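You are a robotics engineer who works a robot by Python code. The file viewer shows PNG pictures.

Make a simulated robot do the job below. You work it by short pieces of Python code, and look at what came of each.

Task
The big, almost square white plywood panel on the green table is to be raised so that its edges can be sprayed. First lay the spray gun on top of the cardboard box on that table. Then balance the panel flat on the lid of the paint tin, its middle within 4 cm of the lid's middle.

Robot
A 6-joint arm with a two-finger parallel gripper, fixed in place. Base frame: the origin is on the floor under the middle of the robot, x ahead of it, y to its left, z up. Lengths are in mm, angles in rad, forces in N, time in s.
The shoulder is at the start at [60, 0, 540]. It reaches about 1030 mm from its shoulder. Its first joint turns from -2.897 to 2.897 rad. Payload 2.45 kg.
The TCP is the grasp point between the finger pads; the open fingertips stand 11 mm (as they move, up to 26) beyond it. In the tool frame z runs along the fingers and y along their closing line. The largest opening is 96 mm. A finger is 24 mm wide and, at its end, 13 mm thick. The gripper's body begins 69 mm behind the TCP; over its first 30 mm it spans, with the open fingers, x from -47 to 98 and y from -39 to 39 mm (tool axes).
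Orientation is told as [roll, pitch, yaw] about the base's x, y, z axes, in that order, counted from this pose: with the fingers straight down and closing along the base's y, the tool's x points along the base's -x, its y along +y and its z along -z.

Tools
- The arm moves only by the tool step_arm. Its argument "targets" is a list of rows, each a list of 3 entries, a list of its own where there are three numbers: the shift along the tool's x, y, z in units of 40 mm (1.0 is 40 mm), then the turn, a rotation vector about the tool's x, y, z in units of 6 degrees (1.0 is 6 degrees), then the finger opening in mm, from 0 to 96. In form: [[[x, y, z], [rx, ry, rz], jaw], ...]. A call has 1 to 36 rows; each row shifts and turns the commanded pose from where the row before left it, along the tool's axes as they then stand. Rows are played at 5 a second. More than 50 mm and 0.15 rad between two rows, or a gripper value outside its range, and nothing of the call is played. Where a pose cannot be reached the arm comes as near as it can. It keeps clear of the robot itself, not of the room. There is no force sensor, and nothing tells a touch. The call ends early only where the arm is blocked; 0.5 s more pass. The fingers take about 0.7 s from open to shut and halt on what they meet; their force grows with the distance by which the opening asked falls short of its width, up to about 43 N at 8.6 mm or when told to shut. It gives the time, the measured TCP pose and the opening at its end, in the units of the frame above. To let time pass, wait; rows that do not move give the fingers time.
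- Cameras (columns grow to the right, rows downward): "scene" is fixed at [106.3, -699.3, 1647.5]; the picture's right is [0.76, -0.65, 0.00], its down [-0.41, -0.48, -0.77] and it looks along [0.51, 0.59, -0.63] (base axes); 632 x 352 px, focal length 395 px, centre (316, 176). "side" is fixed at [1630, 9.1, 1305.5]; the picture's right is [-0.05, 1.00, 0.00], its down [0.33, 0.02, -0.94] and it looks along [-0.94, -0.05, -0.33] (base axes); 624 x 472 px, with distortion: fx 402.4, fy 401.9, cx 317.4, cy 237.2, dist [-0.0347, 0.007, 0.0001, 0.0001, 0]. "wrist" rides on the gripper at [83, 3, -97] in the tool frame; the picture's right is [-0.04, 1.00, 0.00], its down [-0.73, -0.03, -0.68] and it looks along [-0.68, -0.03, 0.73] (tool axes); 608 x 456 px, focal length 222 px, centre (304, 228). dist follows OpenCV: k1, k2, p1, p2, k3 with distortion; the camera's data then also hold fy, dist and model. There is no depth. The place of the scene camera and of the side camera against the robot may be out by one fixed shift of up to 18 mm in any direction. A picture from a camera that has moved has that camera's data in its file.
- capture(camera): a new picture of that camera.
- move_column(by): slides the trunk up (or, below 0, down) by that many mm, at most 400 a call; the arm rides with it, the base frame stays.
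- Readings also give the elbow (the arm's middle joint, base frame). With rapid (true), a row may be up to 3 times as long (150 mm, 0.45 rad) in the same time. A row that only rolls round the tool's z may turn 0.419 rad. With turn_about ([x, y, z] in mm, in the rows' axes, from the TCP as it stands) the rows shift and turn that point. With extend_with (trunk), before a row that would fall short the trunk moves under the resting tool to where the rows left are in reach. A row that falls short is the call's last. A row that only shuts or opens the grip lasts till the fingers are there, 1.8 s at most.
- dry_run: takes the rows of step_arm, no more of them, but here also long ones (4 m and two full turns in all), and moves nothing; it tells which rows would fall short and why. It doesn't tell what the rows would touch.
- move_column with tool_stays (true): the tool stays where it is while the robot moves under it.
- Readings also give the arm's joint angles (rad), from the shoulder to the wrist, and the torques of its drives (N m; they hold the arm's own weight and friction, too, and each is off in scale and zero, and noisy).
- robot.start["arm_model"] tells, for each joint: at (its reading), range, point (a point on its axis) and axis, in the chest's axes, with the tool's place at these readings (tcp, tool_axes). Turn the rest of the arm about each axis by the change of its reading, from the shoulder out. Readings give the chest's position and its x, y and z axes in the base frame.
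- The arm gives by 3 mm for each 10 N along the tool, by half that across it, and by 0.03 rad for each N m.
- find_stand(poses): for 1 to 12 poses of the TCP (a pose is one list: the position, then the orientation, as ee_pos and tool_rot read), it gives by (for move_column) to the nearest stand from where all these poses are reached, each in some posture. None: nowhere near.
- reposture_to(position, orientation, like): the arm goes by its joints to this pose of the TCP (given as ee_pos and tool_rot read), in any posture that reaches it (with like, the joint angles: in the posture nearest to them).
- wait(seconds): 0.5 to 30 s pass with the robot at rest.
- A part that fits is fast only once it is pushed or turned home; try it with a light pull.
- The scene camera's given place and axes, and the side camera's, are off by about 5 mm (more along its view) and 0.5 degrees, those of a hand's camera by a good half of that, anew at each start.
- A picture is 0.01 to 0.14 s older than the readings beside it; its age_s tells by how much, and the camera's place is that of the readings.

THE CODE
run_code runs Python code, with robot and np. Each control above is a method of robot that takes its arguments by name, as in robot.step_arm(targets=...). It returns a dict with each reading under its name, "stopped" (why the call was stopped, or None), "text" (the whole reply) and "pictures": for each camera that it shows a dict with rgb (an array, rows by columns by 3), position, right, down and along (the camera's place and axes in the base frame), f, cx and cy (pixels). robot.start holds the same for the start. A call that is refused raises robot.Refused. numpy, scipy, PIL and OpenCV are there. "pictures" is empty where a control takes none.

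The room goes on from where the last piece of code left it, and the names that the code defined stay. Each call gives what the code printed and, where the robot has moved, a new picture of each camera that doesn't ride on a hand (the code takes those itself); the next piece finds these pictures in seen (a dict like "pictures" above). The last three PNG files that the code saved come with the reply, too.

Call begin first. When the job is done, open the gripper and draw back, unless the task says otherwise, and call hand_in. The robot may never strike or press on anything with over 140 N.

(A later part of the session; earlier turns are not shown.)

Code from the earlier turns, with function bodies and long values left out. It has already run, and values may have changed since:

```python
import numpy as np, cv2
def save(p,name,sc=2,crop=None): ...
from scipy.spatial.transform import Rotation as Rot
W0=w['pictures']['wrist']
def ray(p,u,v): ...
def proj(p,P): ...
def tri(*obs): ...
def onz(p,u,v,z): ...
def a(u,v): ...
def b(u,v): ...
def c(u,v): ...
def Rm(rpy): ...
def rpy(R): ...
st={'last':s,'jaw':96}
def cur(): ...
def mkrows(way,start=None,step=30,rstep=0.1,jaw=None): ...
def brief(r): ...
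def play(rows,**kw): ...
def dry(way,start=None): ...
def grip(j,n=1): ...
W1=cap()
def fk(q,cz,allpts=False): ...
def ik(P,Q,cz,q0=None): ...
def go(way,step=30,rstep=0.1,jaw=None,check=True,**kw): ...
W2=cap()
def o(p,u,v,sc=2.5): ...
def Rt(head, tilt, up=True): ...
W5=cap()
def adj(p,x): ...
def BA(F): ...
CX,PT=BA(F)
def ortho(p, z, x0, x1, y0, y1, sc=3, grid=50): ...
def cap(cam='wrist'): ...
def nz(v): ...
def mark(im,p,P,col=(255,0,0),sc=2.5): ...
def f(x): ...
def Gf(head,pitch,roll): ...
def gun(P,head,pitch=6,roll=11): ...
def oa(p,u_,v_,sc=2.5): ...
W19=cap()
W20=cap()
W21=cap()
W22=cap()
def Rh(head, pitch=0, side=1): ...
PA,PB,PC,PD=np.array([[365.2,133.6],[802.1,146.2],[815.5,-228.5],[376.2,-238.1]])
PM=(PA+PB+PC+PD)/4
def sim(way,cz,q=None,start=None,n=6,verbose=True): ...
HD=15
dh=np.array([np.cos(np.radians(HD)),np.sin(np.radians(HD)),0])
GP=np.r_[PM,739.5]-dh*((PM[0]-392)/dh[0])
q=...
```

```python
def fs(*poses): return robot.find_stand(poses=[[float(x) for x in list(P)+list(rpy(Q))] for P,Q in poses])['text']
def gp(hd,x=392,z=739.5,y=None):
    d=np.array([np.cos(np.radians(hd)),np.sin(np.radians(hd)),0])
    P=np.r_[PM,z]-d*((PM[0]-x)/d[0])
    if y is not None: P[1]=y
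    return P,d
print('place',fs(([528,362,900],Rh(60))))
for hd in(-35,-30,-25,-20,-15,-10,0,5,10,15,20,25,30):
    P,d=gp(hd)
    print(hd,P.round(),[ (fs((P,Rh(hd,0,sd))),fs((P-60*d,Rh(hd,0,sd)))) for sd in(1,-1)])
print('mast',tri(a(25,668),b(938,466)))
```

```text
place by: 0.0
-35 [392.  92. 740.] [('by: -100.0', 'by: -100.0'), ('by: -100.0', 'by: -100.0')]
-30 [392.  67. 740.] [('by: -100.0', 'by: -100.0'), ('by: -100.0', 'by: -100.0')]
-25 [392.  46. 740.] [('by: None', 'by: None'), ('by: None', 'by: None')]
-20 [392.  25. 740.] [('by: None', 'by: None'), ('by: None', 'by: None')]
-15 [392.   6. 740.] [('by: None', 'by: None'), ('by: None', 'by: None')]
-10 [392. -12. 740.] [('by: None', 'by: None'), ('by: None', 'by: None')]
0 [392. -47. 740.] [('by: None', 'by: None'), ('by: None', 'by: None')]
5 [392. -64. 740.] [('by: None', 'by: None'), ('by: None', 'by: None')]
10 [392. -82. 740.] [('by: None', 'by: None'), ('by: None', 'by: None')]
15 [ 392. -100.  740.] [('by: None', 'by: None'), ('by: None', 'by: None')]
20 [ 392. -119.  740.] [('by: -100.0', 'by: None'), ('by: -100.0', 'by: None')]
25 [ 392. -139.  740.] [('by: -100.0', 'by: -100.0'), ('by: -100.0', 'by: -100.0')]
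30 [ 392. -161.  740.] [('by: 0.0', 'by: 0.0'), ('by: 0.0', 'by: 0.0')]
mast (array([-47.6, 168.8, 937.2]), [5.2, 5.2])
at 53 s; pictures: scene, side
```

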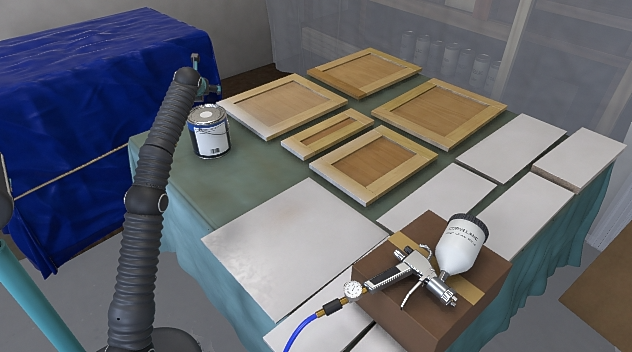

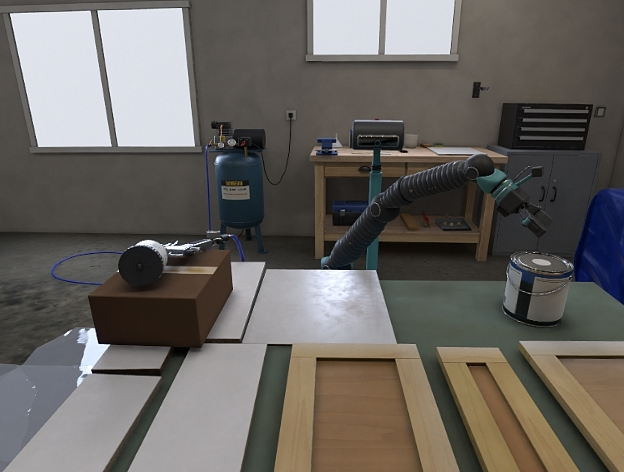

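```python
HD=-22
GP,dh=gp(HD)
RP=Rh(HD,0,-1)
q,e=ik([460,200,1080],Rh(-15,0,-1),615,[-0.9,-0.2,0,1.7,-1.57,1.2,0]);print(q,e)
sim([([330,100,900],RP),(GP-70*dh+[0,0,80],RP),(GP-70*dh,RP),(GP,RP),(GP+[0,0,100],RP),(GP+[0,60,200],Rh(-18,0,-1)),([420,300,950],Rh(0,0,-1)),([430,486,940],Rh(15,0,-1)),([430,486,900],Rh(15,0,-1)),([340,462,900],Rh(15,0,-1))],465,q,start=(np.array([460,200,930.]),Rh(-15,0,-1)))
r=go([([520,330,1060],Rt(45,60))],step=30)
r=robot.reposture_to(position=[460,200,1080],orientation=[float(x) for x in rpy(Rh(-15,0,-1))],like=[float(x) for x in q]);st['last']=r;brief(r)
```

```text
[-0.946 -0.253  0.     1.793 -1.559  1.208 -0.034] 0.0
[330. 100. 900.] [-1.235 -0.561  0.     2.076 -1.574  1.619 -0.056] err 0 min|q6| 1.261 jump 0.09 elbow [  -1. -177.  839.] wrist [124. 183. 900.]
[327.  59. 820.] [-1.166 -0.682  0.     2.341 -1.573  1.55   0.087] err 0 min|q6| 1.55 jump 0.05 elbow [ -30. -212.  813.] wrist [122. 143. 819.]
[327.  59. 740.] [-1.166 -0.659  0.     2.54  -1.577  1.551  0.31 ] err 0 min|q6| 1.55 jump 0.04 elbow [ -27. -205.  819.] wrist [122. 142. 739.]
[392.  33. 740.] [-0.745 -0.606  0.     2.517 -1.727  1.156  0.373] err 0 min|q6| 1.156 jump 0.07 elbow [ -89. -138.  830.] wrist [187. 116. 739.]
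[392.  33. 840.] [-0.745 -0.635  0.     2.269 -1.601  1.13   0.069] err 0 min|q6| 1.13 jump 0.05 elbow [ -97. -145.  824.] wrist [187. 116. 839.]
[392.  93. 940.] [-0.929 -0.522  0.     1.951 -1.523  1.247 -0.15 ] err 0 min|q6| 1.153 jump 0.06 elbow [ -43. -138.  846.] wrist [181. 162. 940.]
[420. 300. 950.] [-1.14  -0.215  0.     1.708 -1.535  1.142 -0.086] err 0 min|q6| 1.142 jump 0.06 elbow [ 40. -45. 880.] wrist [198. 300. 950.]
[430. 486. 940.] [-1.223  0.084  0.     1.424 -1.527  0.963 -0.076] err 0 min|q6| 0.963 jump 0.06 elbow [ 86.  70. 876.] wrist [216. 428. 940.]
[430. 486. 900.] [-1.223  0.073  0.     1.542 -1.602  0.962  0.054] err 0 min|q6| 0.961 jump 0.02 elbow [ 85.  66. 877.] wrist [216. 429. 900.]
[340. 462. 900.] [-1.411 -0.038  0.     1.667 -1.597  1.15   0.063] err 0 min|q6| 0.991 jump 0.03 elbow [ 65.  24. 882.] wrist [126. 405. 900.]
t 54.8 pos [522.2, 332.2, 1055.7] rot [0.003, 1.053, -2.354] open 95.9 stopped None
   q [-0.543, -0.054, 0.0, 1.377, 0.291, 0.799, 2.812] tq [-0.04, -15.29, 0.0, -10.47, 0.22, -1.46, -0.05] chest z 615.1
Traceback (most recent call last):
  File "code26", line 8, in <module>
    r=robot.reposture_to(position=[460,200,1080],orientation=[float(x) for x in rpy(Rh(-15,0,-1))],like=[float(x) for x in q]);st['last']=r;brief(r)
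Refused: it found no way there; nothing moved
at 55 s; pictures: scene, side
```

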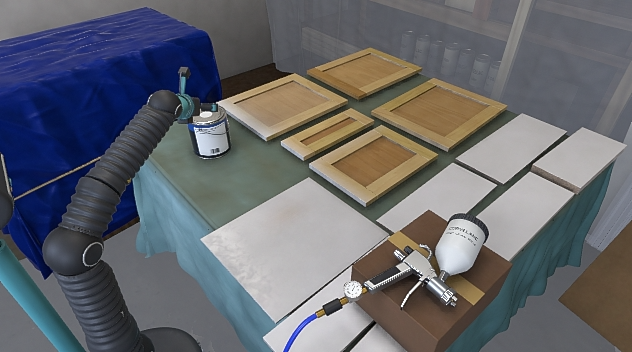

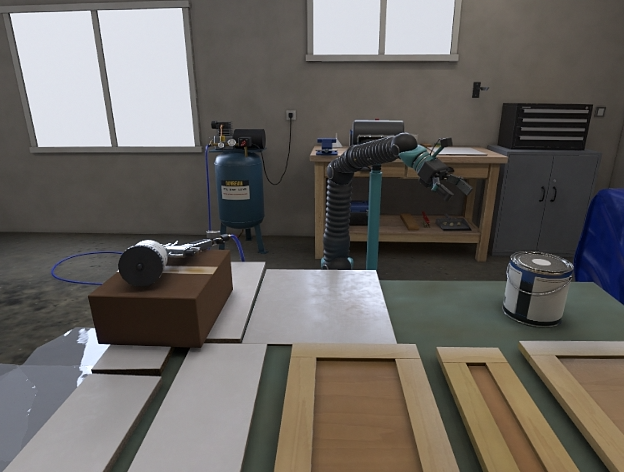

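```python
rows=[[[0,0,0],[0,0,-4.2/14/np.radians(6)],96.]]*14
print(robot.dry_run(targets=rows)['text'])
r=play(rows)
way=[([500,260,1070],Rh(5,-25,-1)),([460,200,1080],Rh(-15,0,-1))]
sim(way,615)
r=go(way,step=25,rstep=0.08)
```

```text
every row is in reach
t 57.9 pos [519.5, 331.1, 1055.8] rot [-0.99, -0.433, 2.078] open 95.9 stopped None
   q [-0.55, -0.056, 0.0, 1.374, 0.274, 0.806, -1.372] tq [-0.21, -15.36, 0.05, -10.55, 0.19, -1.43, -0.05] chest z 615.1
[ 500.  260. 1070.] [-0.792 -0.15   0.     1.478 -0.795  0.966 -0.701] err 0 min|q6| 0.791 jump 0.19 elbow [  45.  -16. 1032.] wrist [ 300.  243. 1164.]
[ 460.  200. 1080.] [-0.946 -0.253  0.     1.793 -1.559  1.208 -0.034] err 0 min|q6| 0.973 jump 0.15 elbow [  23.  -53. 1028.] wrist [ 246.  257. 1080.]
t 61.4 pos [460.9, 201.5, 1079.6] rot [-1.569, -0.007, 1.309] open 95.9 stopped None
   q [-0.944, -0.25, 0.0, 1.789, -1.557, 1.204, -0.028] tq [0.05, -8.14, 0.02, -10.4, -1.25, 0.14, -0.13] chest z 615.1
at 61 s; pictures: scene, side
```

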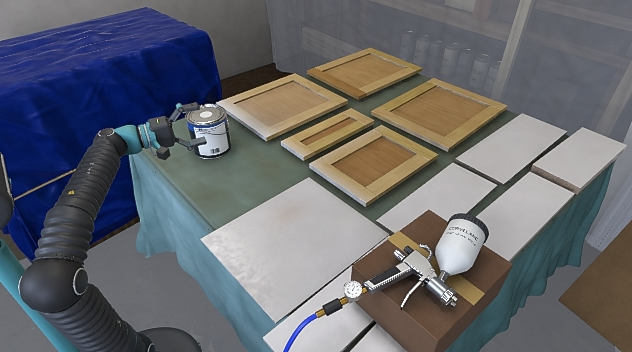

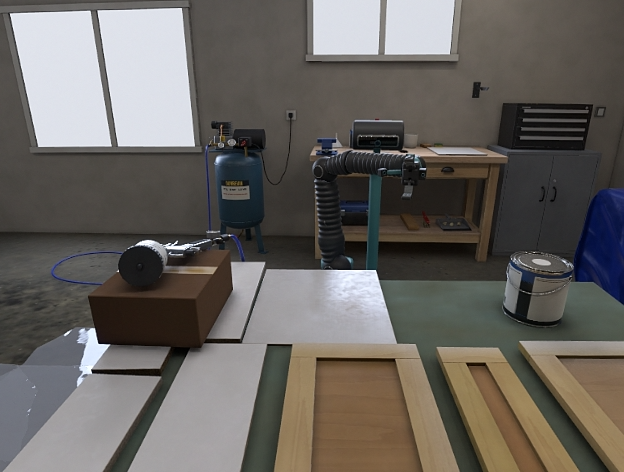

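```python
r=robot.move_column(by=-150);st['last']=r;brief(r)
grip(44)
r=go([([340,100,900],RP),(GP-76*dh+[0,0,70],RP)],step=20)
W23=cap();save(np.ascontiguousarray(np.rot90(W23['rgb'],-1)),'a.png',2)
```

```text
t 63.7 pos [461.9, 201.8, 929.7] rot [-1.569, -0.007, 1.309] open 95.9 stopped None
   q [-0.944, -0.25, 0.0, 1.789, -1.557, 1.204, -0.03] tq [0.04, -9.3, 0.0, -9.95, -1.41, -0.03, -0.05] chest z 465.3
t 64.7 pos [460.2, 201.0, 930.5] rot [-1.569, -0.007, 1.309] open 44.1 stopped None
   q [-0.944, -0.251, 0.0, 1.791, -1.557, 1.204, -0.03] tq [0.12, -8.68, 0.05, -10.0, -1.35, 0.05, -0.09] chest z 465.3
t 67.9 pos [323.1, 60.2, 809.2] rot [-1.576, 0.0, 1.188] open 43.7 stopped None
   q [-1.19, -0.684, 0.0, 2.374, -1.576, 1.574, 0.115] tq [0.06, 6.46, -0.03, -9.94, -1.37, 0.42, -0.14] chest z 465.3
at 68 s; pictures: scene, side, a.png
```

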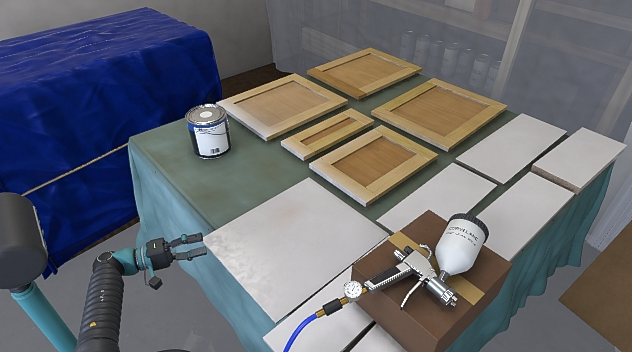

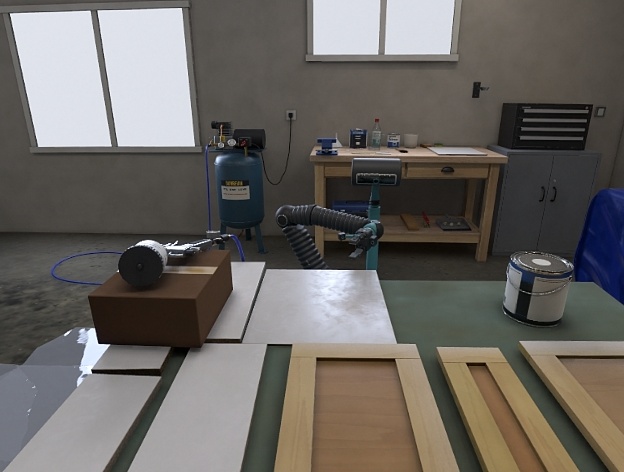

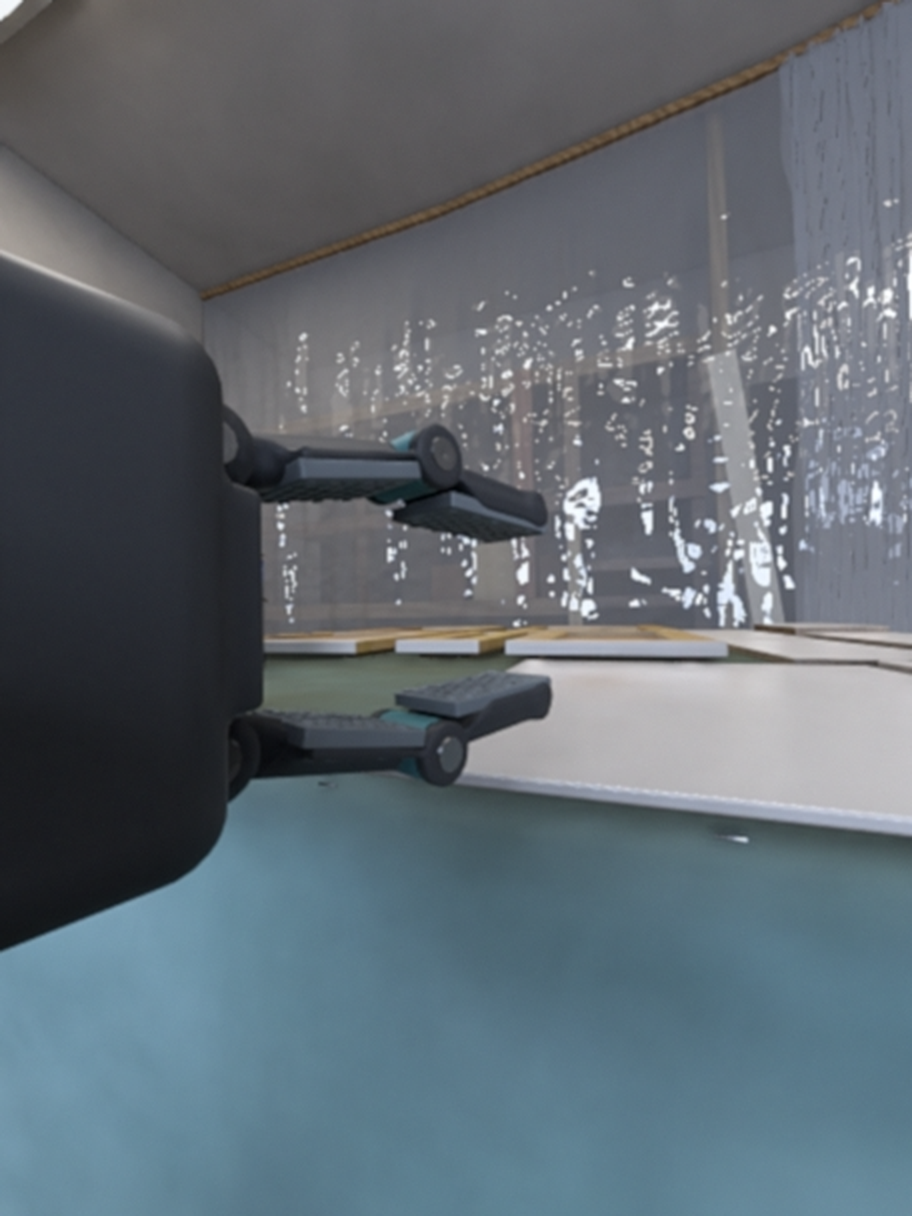

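```python
def upr(W,name,sc=2,crop=None): save(np.ascontiguousarray(np.rot90(W['rgb'],-1)),name,sc,crop)
def ou(W,U,V,sc=2,crop=(0,0)):
    U=(U+.5)/sc-.5+crop[0];V=(V+.5)/sc-.5+crop[1]
    return (adj(W,CX),V,455-U)
r=go([(GP-74*dh,RP)],step=12)
W24=cap();upr(W24,'a.png',2);upr(W24,'b.png',5,(170,240,456,380))
```

```text
t 69.7 pos [322.0, 61.7, 738.9] rot [-1.569, -0.002, 1.186] open 43.7 stopped None
   q [-1.196, -0.656, 0.0, 2.541, -1.566, 1.58, 0.318] tq [-0.15, 4.56, -0.01, -9.57, -1.3, 0.74, -0.12] chest z 465.3
at 70 s; pictures: scene, side, a.png, b.png
```

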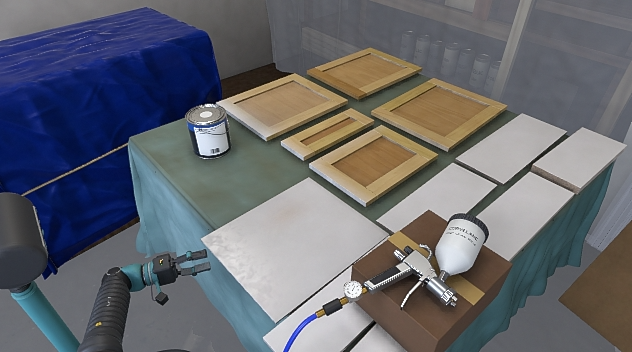

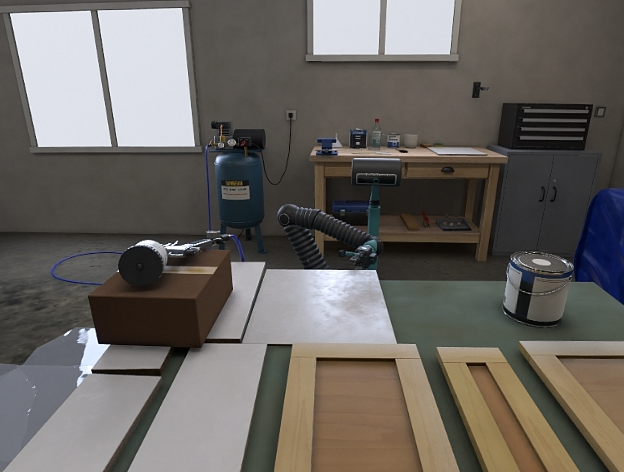

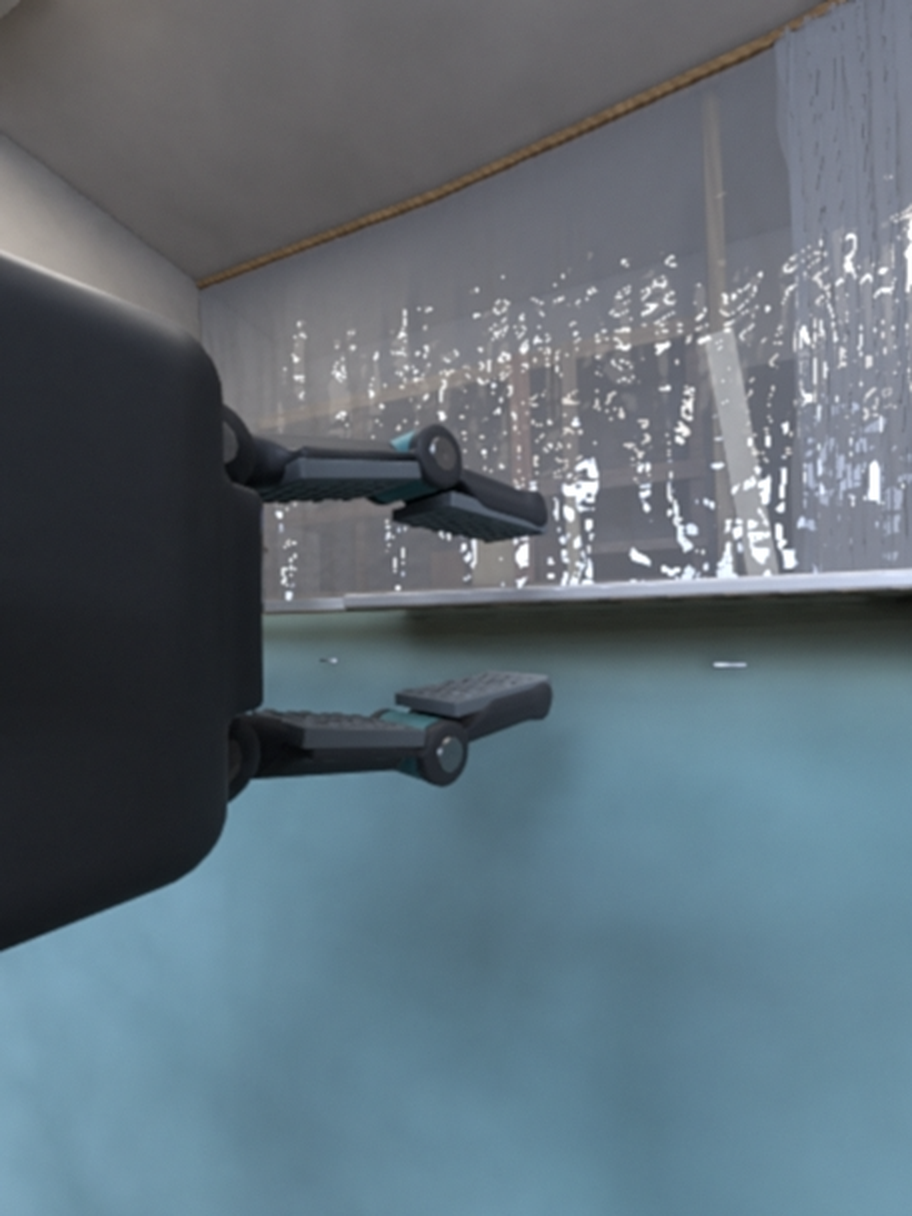

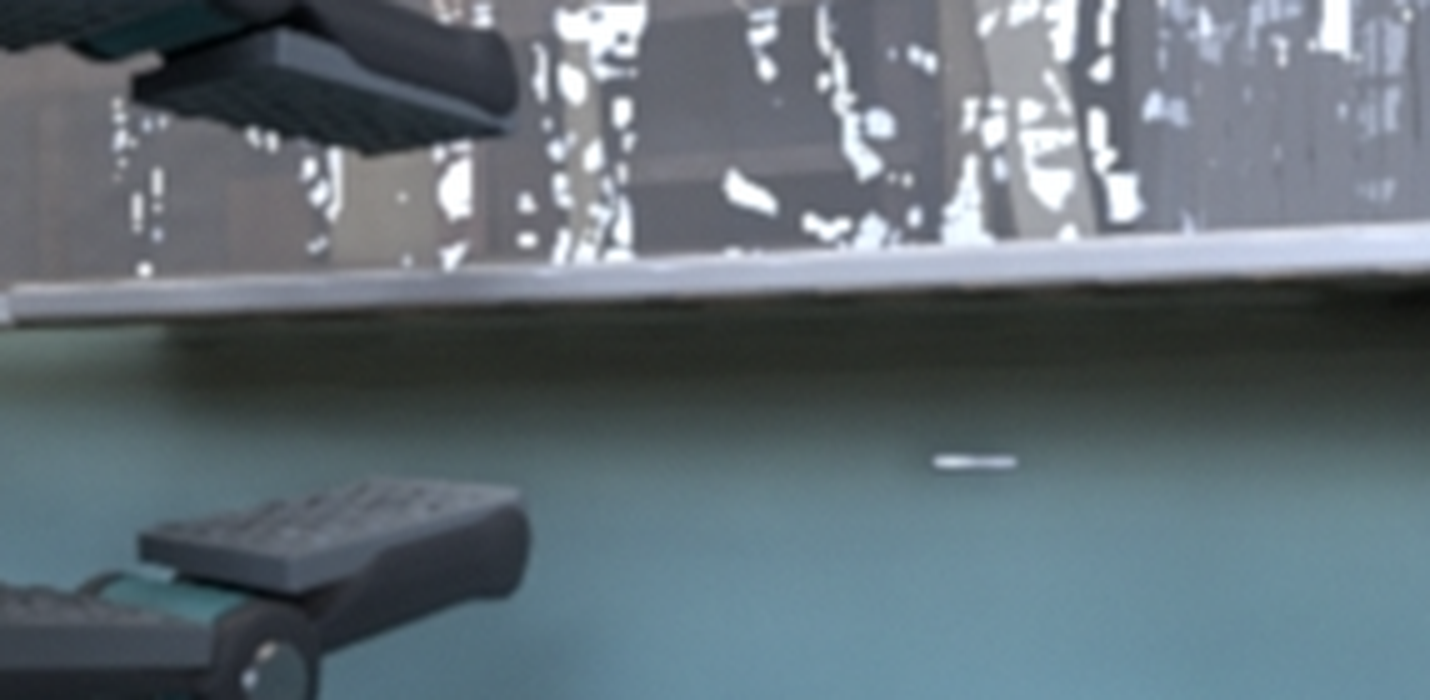

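```python
def onedge(ob):
    o_,d=ray(*ob);e=PD-PA;nn=np.array([e[1],-e[0]]);t=((PA-o_[:2])@nn)/(d[:2]@nn);return (o_+t*d).round(1)
for U,V1,V2 in[(20,287,317),(700,257,293),(1400,223,268)]:
    print(onedge(ou(W24,U,V1,5,(170,240))),onedge(ou(W24,U,V2,5,(170,240))))
print('staple1',tri(ou(W24,730,664),ou(W23,734,838)))
print('staple2',tri(ou(W24,329,660),ou(W23,326,784)),tri(ou(W24,329,660),oa(W0,912,343,2),oa(W1,1152,196),oa(W2,1086,170)))
```

```text
[365.3 129.6 747.2] [365.3 129.8 742. ]
[368.6  19.9 746.6] [368.6  20.1 741.6]
[370.8 -56.7 746.6] [370.8 -56.5 741.4]
staple1 (array([419.5, -22.2, 713.1]), [0.2, 0.2])
staple2 (array([416.1, 178.9, 713.3]), [0.6, 0.6]) (array([414.5, 177. , 713.8]), [0.2, 0.7, 0.4, 0.5])
at 70 s; pictures: none, as the robot has not moved
```

```python
GP,dh=gp(HD,386,743.3);print(GP)
grip(30)
r=go([(GP-55*dh,RP)],step=10)
r=go([(GP-25*dh,RP)],step=10)
W25=cap();upr(W25,'b.png',5,(120,230,406,380))
```

```text
[386.          35.62034351 743.3       ]
t 71.3 pos [322.4, 63.6, 738.6] rot [-1.566, 0.007, 1.189] open 29.6 stopped None
   q [-1.201, -0.653, 0.0, 2.538, -1.562, 1.583, 0.307] tq [0.02, 5.4, 0.07, -9.8, -1.32, 0.78, -0.07] chest z 465.3
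t 72.1 pos [335.0, 55.6, 744.6] rot [-1.569, -0.002, 1.185] open 29.6 stopped None
   q [-1.103, -0.663, 0.0, 2.529, -1.592, 1.492, 0.297] tq [-0.3, 4.62, 0.03, -9.62, -1.35, 0.71, -0.14] chest z 465.3
t 73.1 pos [362.3, 43.9, 742.6] rot [-1.569, -0.002, 1.187] open 29.6 stopped None
   q [-0.922, -0.642, 0.0, 2.525, -1.651, 1.318, 0.325] tq [-0.3, 3.57, -0.03, -9.65, -1.36, 0.83, -0.13] chest z 465.3
at 73 s; pictures: scene, side, b.png
```

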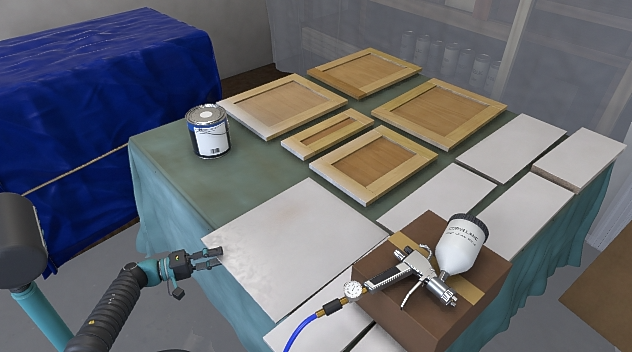

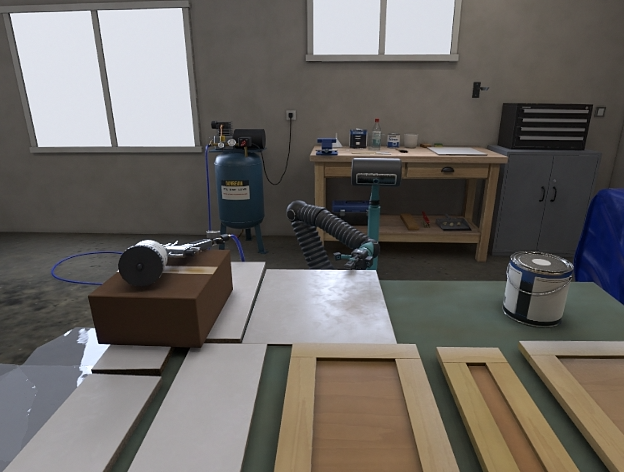

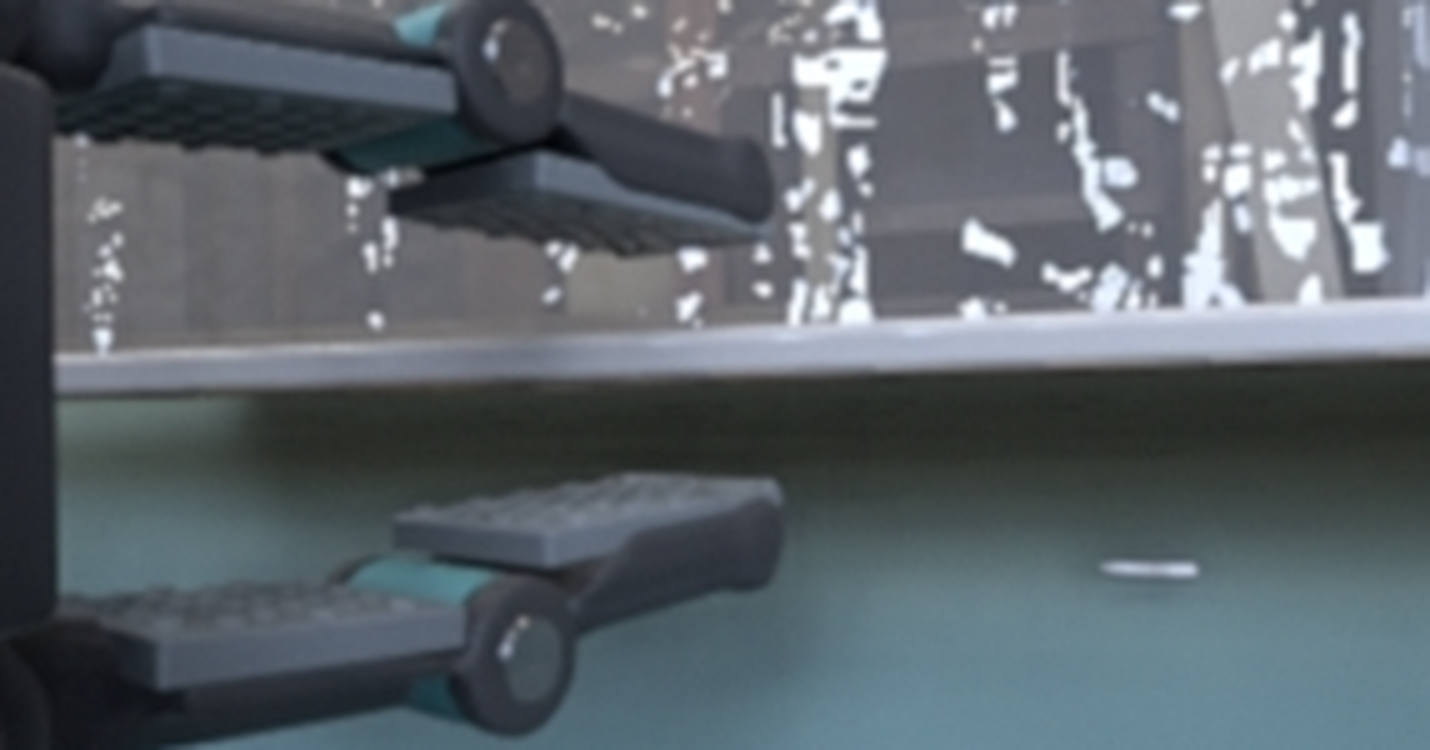

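```python
r=go([(GP+[0,0,0.3],RP)],step=6)
W26=cap();upr(W26,'a.png',5,(120,230,406,380))
play([[[0,0,0],[0,0,0],j] for j in (20,14,9,9)])
grip(0)
W27=cap();upr(W27,'b.png',5,(120,230,406,380))
p_,R_=cur();PP0,RP0=p_.copy(),R_.copy()
r=go([(p_+[0,0,10],R_)],step=3)
W28=cap();upr(W28,'c.png',5,(120,230,406,380))
```

```text
t 74.5 pos [385.7, 35.6, 743.1] rot [-1.578, 0.001, 1.186] open 29.6 stopped None
   q [-0.777, -0.616, 0.0, 2.515, -1.716, 1.187, 0.358] tq [-0.23, 2.75, 0.06, -9.83, -1.29, 0.81, -0.09] chest z 465.3
t 76.3 pos [385.7, 35.8, 742.9] rot [-1.578, 0.001, 1.186] open 8.1 stopped None
   q [-0.778, -0.614, 0.0, 2.515, -1.716, 1.187, 0.358] tq [0.07, 3.15, 0.03, -10.04, -1.26, 0.8, -0.1] chest z 465.3
t 77.5 pos [385.7, 35.8, 742.6] rot [-1.576, 0.001, 1.186] open 6.2 stopped None
   q [-0.778, -0.616, 0.0, 2.515, -1.714, 1.187, 0.358] tq [0.09, 1.56, -0.08, -11.78, -1.82, 0.93, -0.16] chest z 465.2
t 78.5 pos [384.7, 35.1, 753.4] rot [-1.567, 0.007, 1.189] open 6.2 stopped None
   q [-0.778, -0.625, 0.0, 2.491, -1.693, 1.18, 0.311] tq [0.1, 1.69, 0.03, -11.81, -2.17, 1.36, 0.14] chest z 465.3
at 79 s; pictures: scene, side, a.png, b.png, c.png
```

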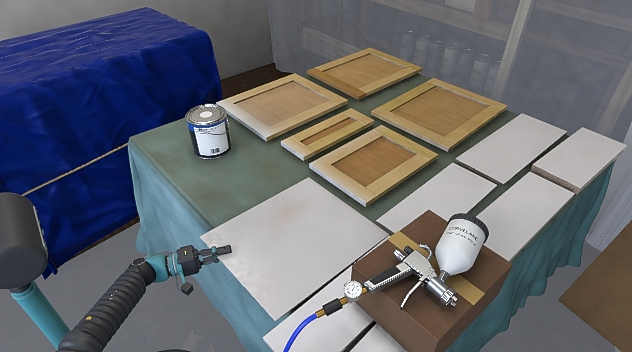

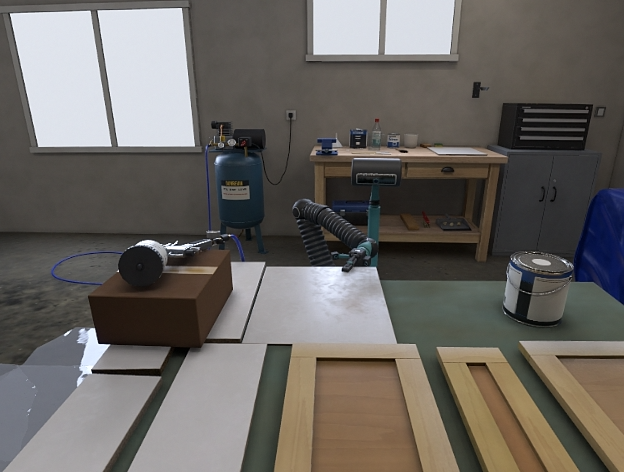

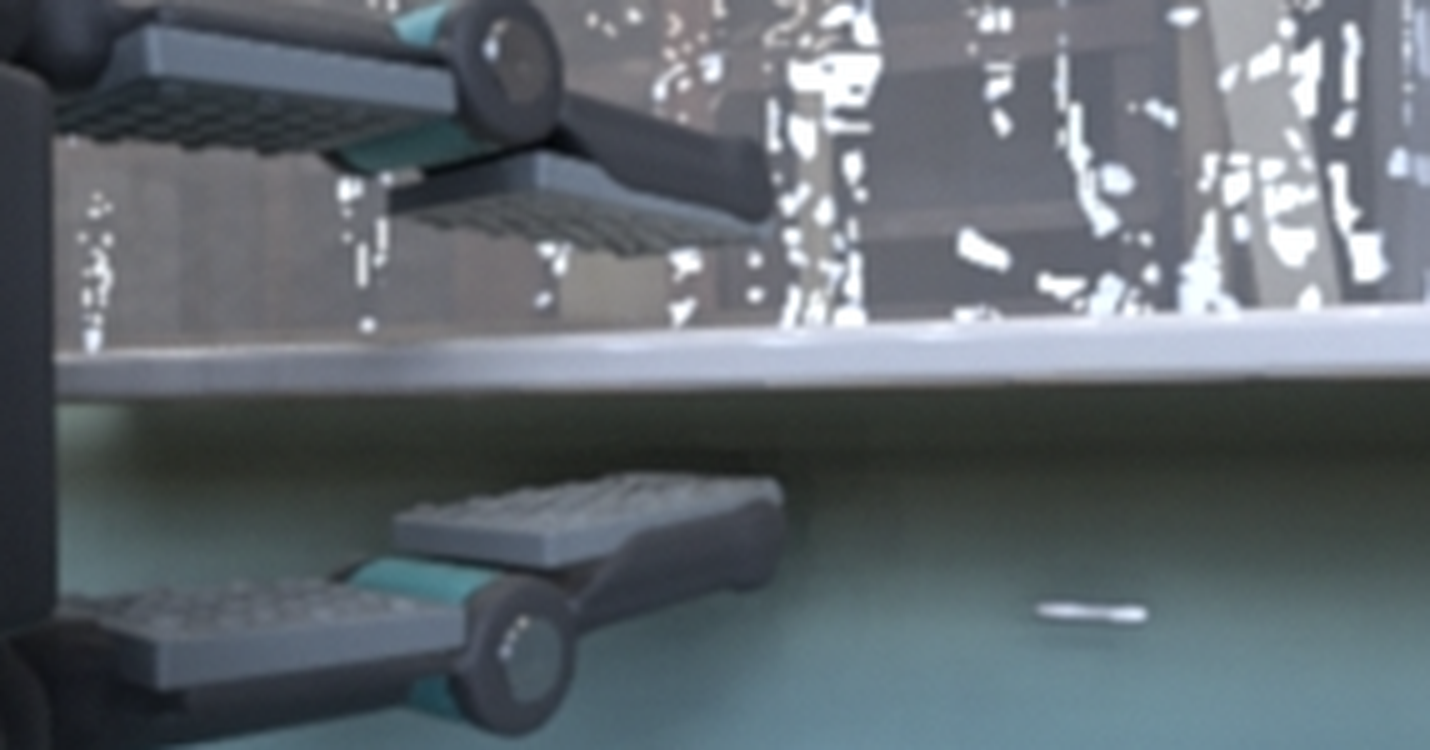

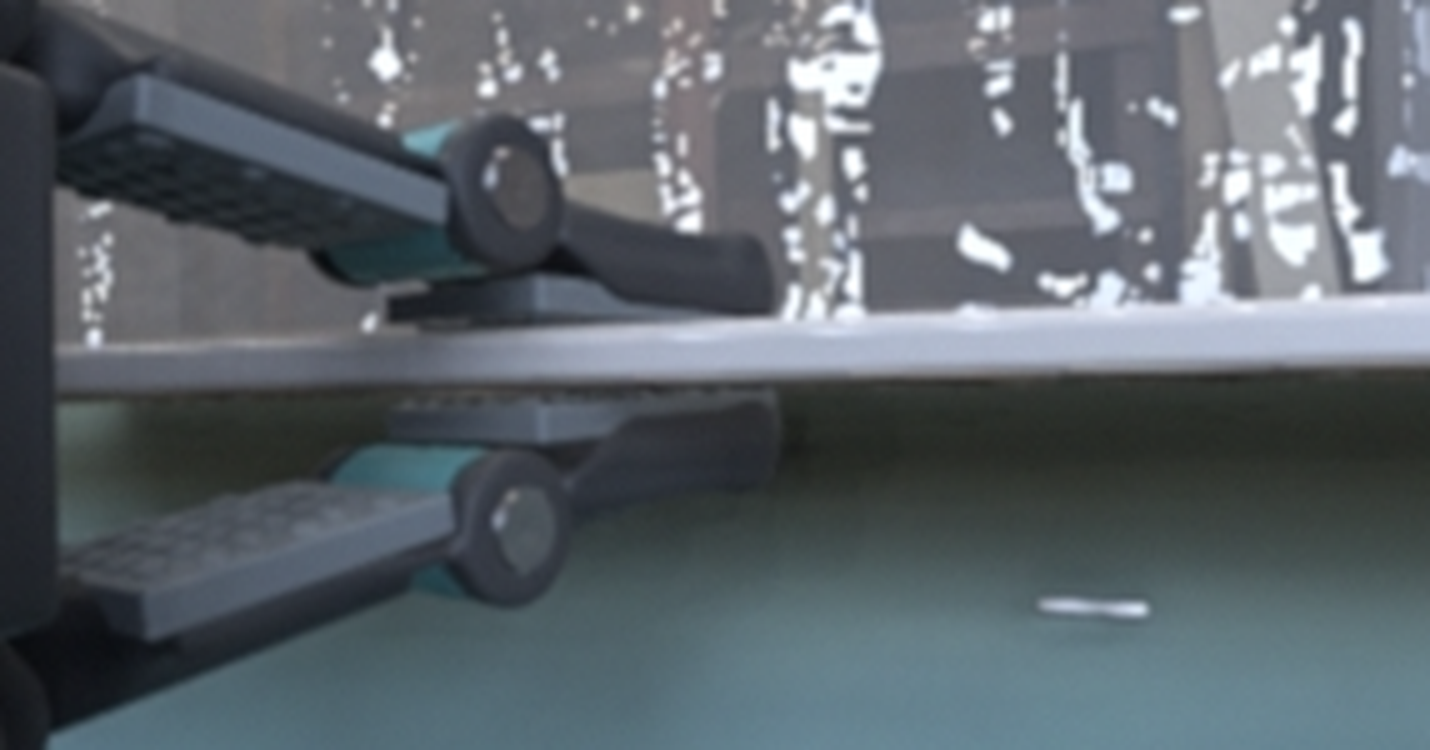

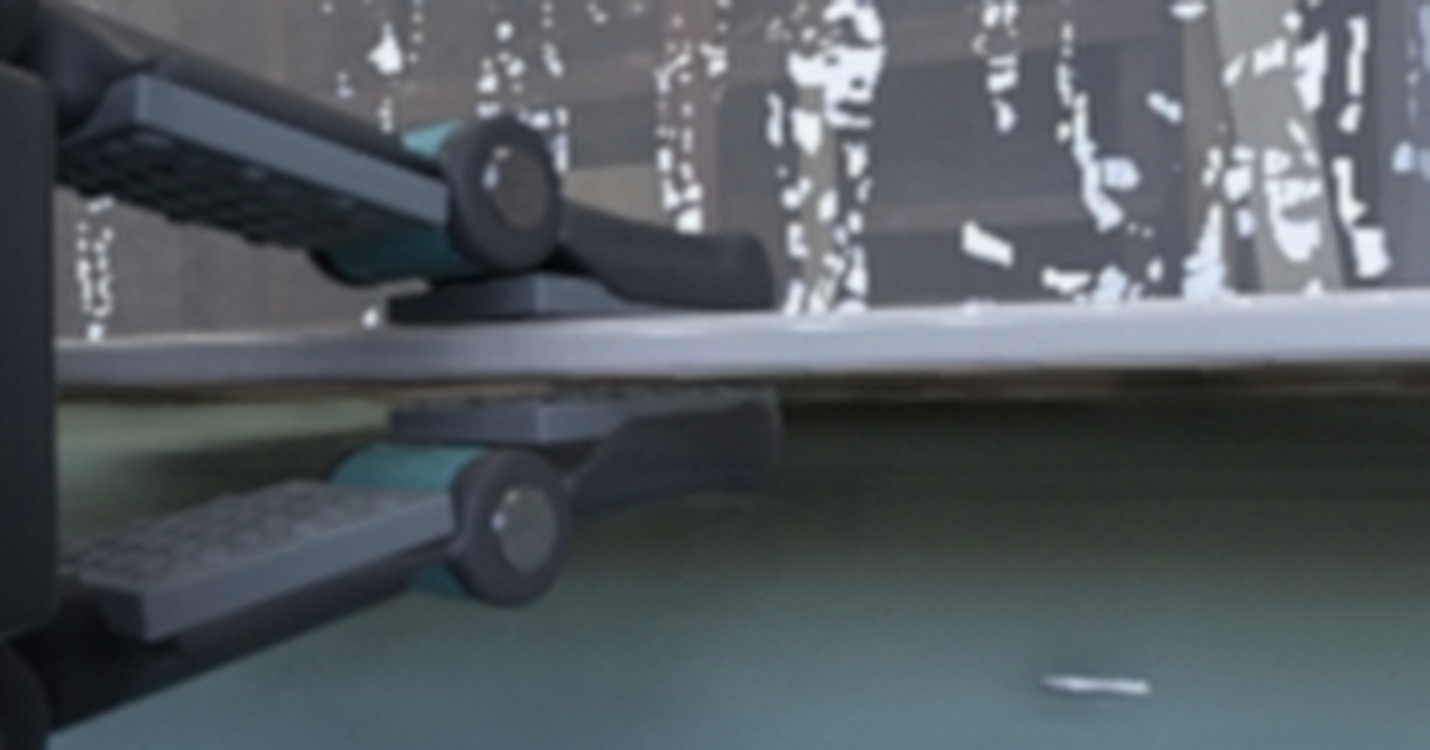

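```python
p_,R_=cur()
r=go([(p_+[-2,3,25],RP)],step=4)
W29=cap();upr(W29,'a.png',5,(120,230,406,380))
save(cap('side'),'b.png',6,(220,220,420,370))
save(cap('scene'),'c.png',5,(170,160,410,340))
```

```text
t 80.9 pos [384.7, 38.5, 779.0] rot [-1.572, -0.007, 1.188] open 6.1 stopped None
   q [-0.796, -0.632, 0.0, 2.428, -1.665, 1.19, 0.25] tq [-0.11, 0.7, 0.05, -13.11, -3.64, 1.42, -0.06] chest z 465.3
at 81 s; pictures: scene, side, a.png, b.png, c.png
```

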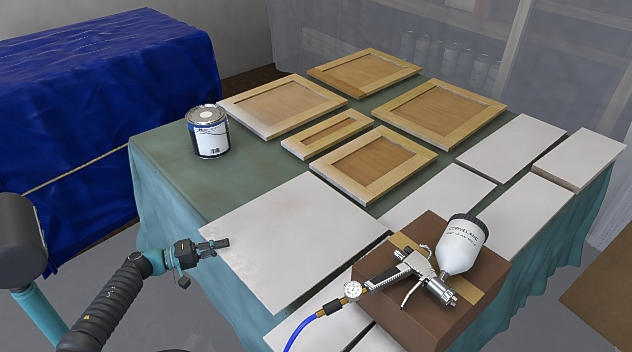

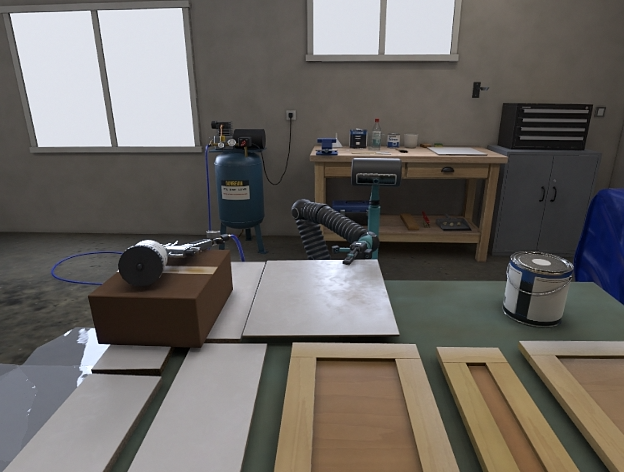

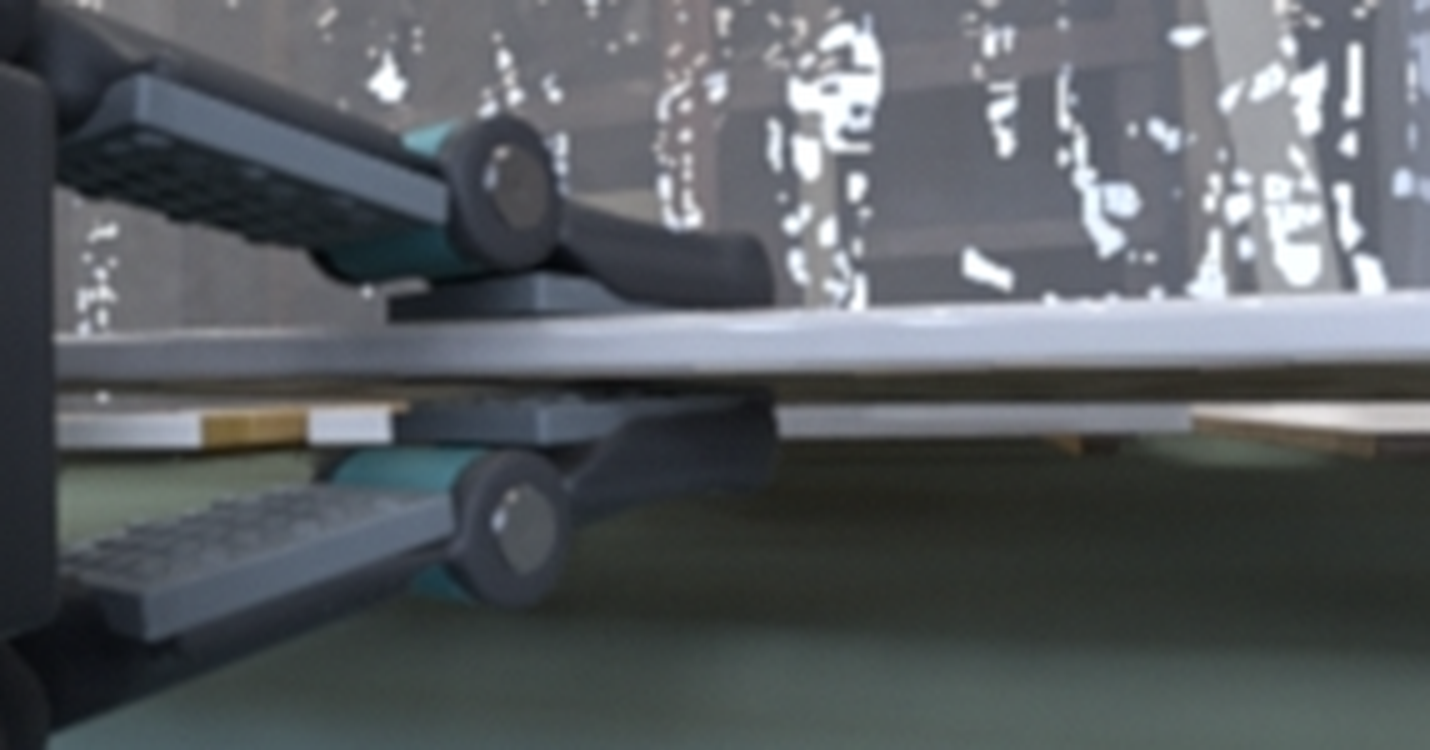

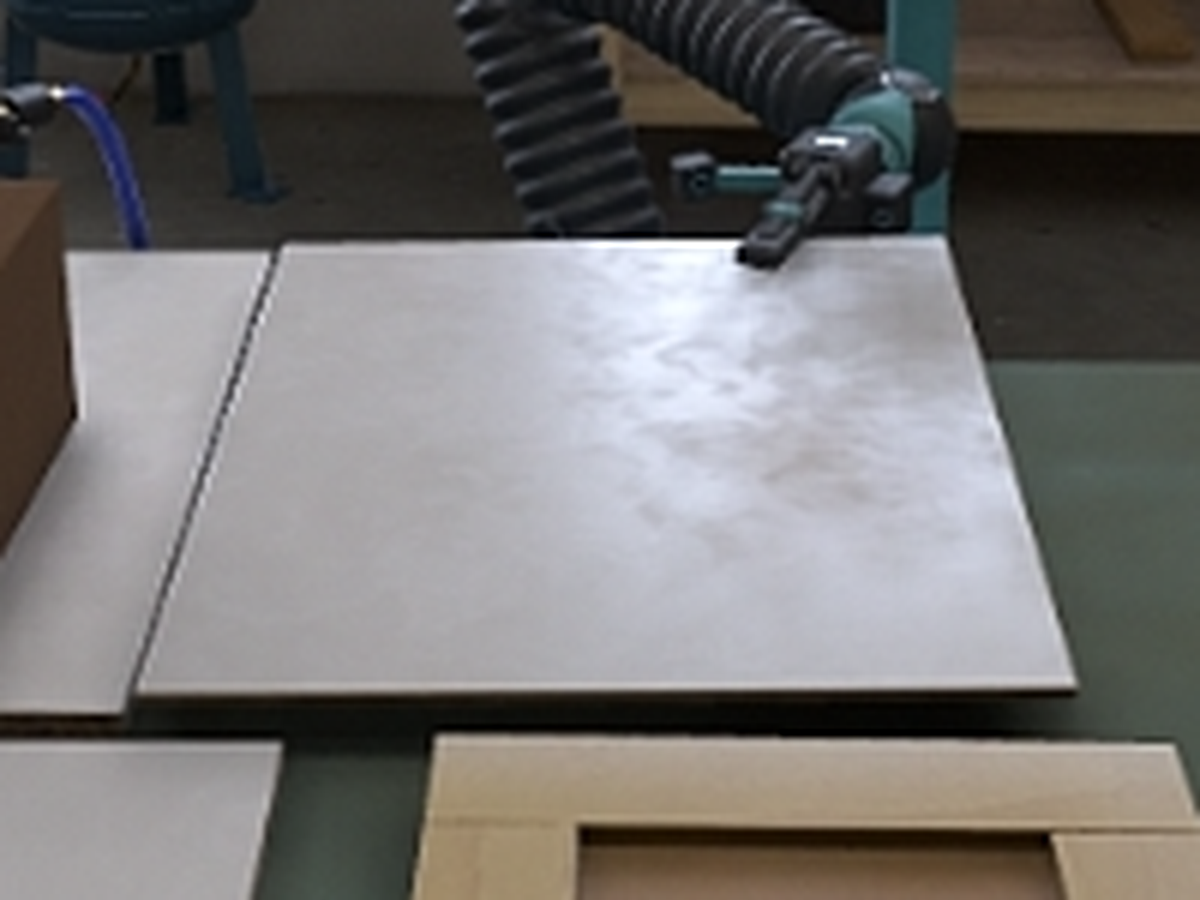

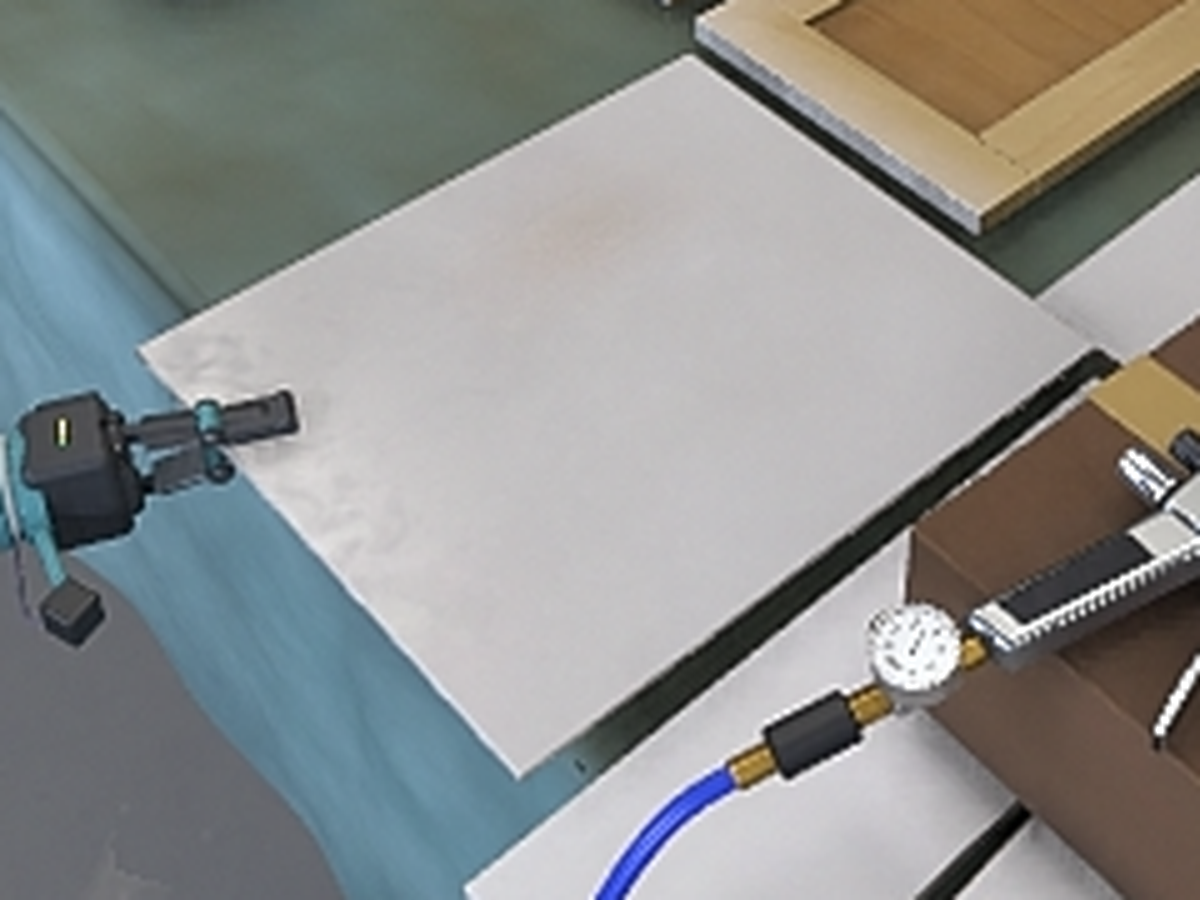

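```python
r=go([([386,55,840],RP),([392,100,955],Rh(-20,1.5,-1))],step=10,rstep=0.03)
W30=cap();upr(W30,'a.png',2)
D30=cap('side');S30=cap('scene')
save(D30,'b.png',4,(230,160,600,350))
save(S30,'c.png',4,(120,60,420,320))
```

```text
t 85.4 pos [391.7, 99.4, 955.8] rot [-1.605, 0.002, 1.219] open 6.1 stopped None
   q [-0.956, -0.487, 0.0, 1.911, -1.569, 1.306, -0.145] tq [-0.32, -2.22, -0.04, -12.49, -3.69, -0.53, -0.12] chest z 465.2
at 85 s; pictures: scene, side, a.png, b.png, c.png
```

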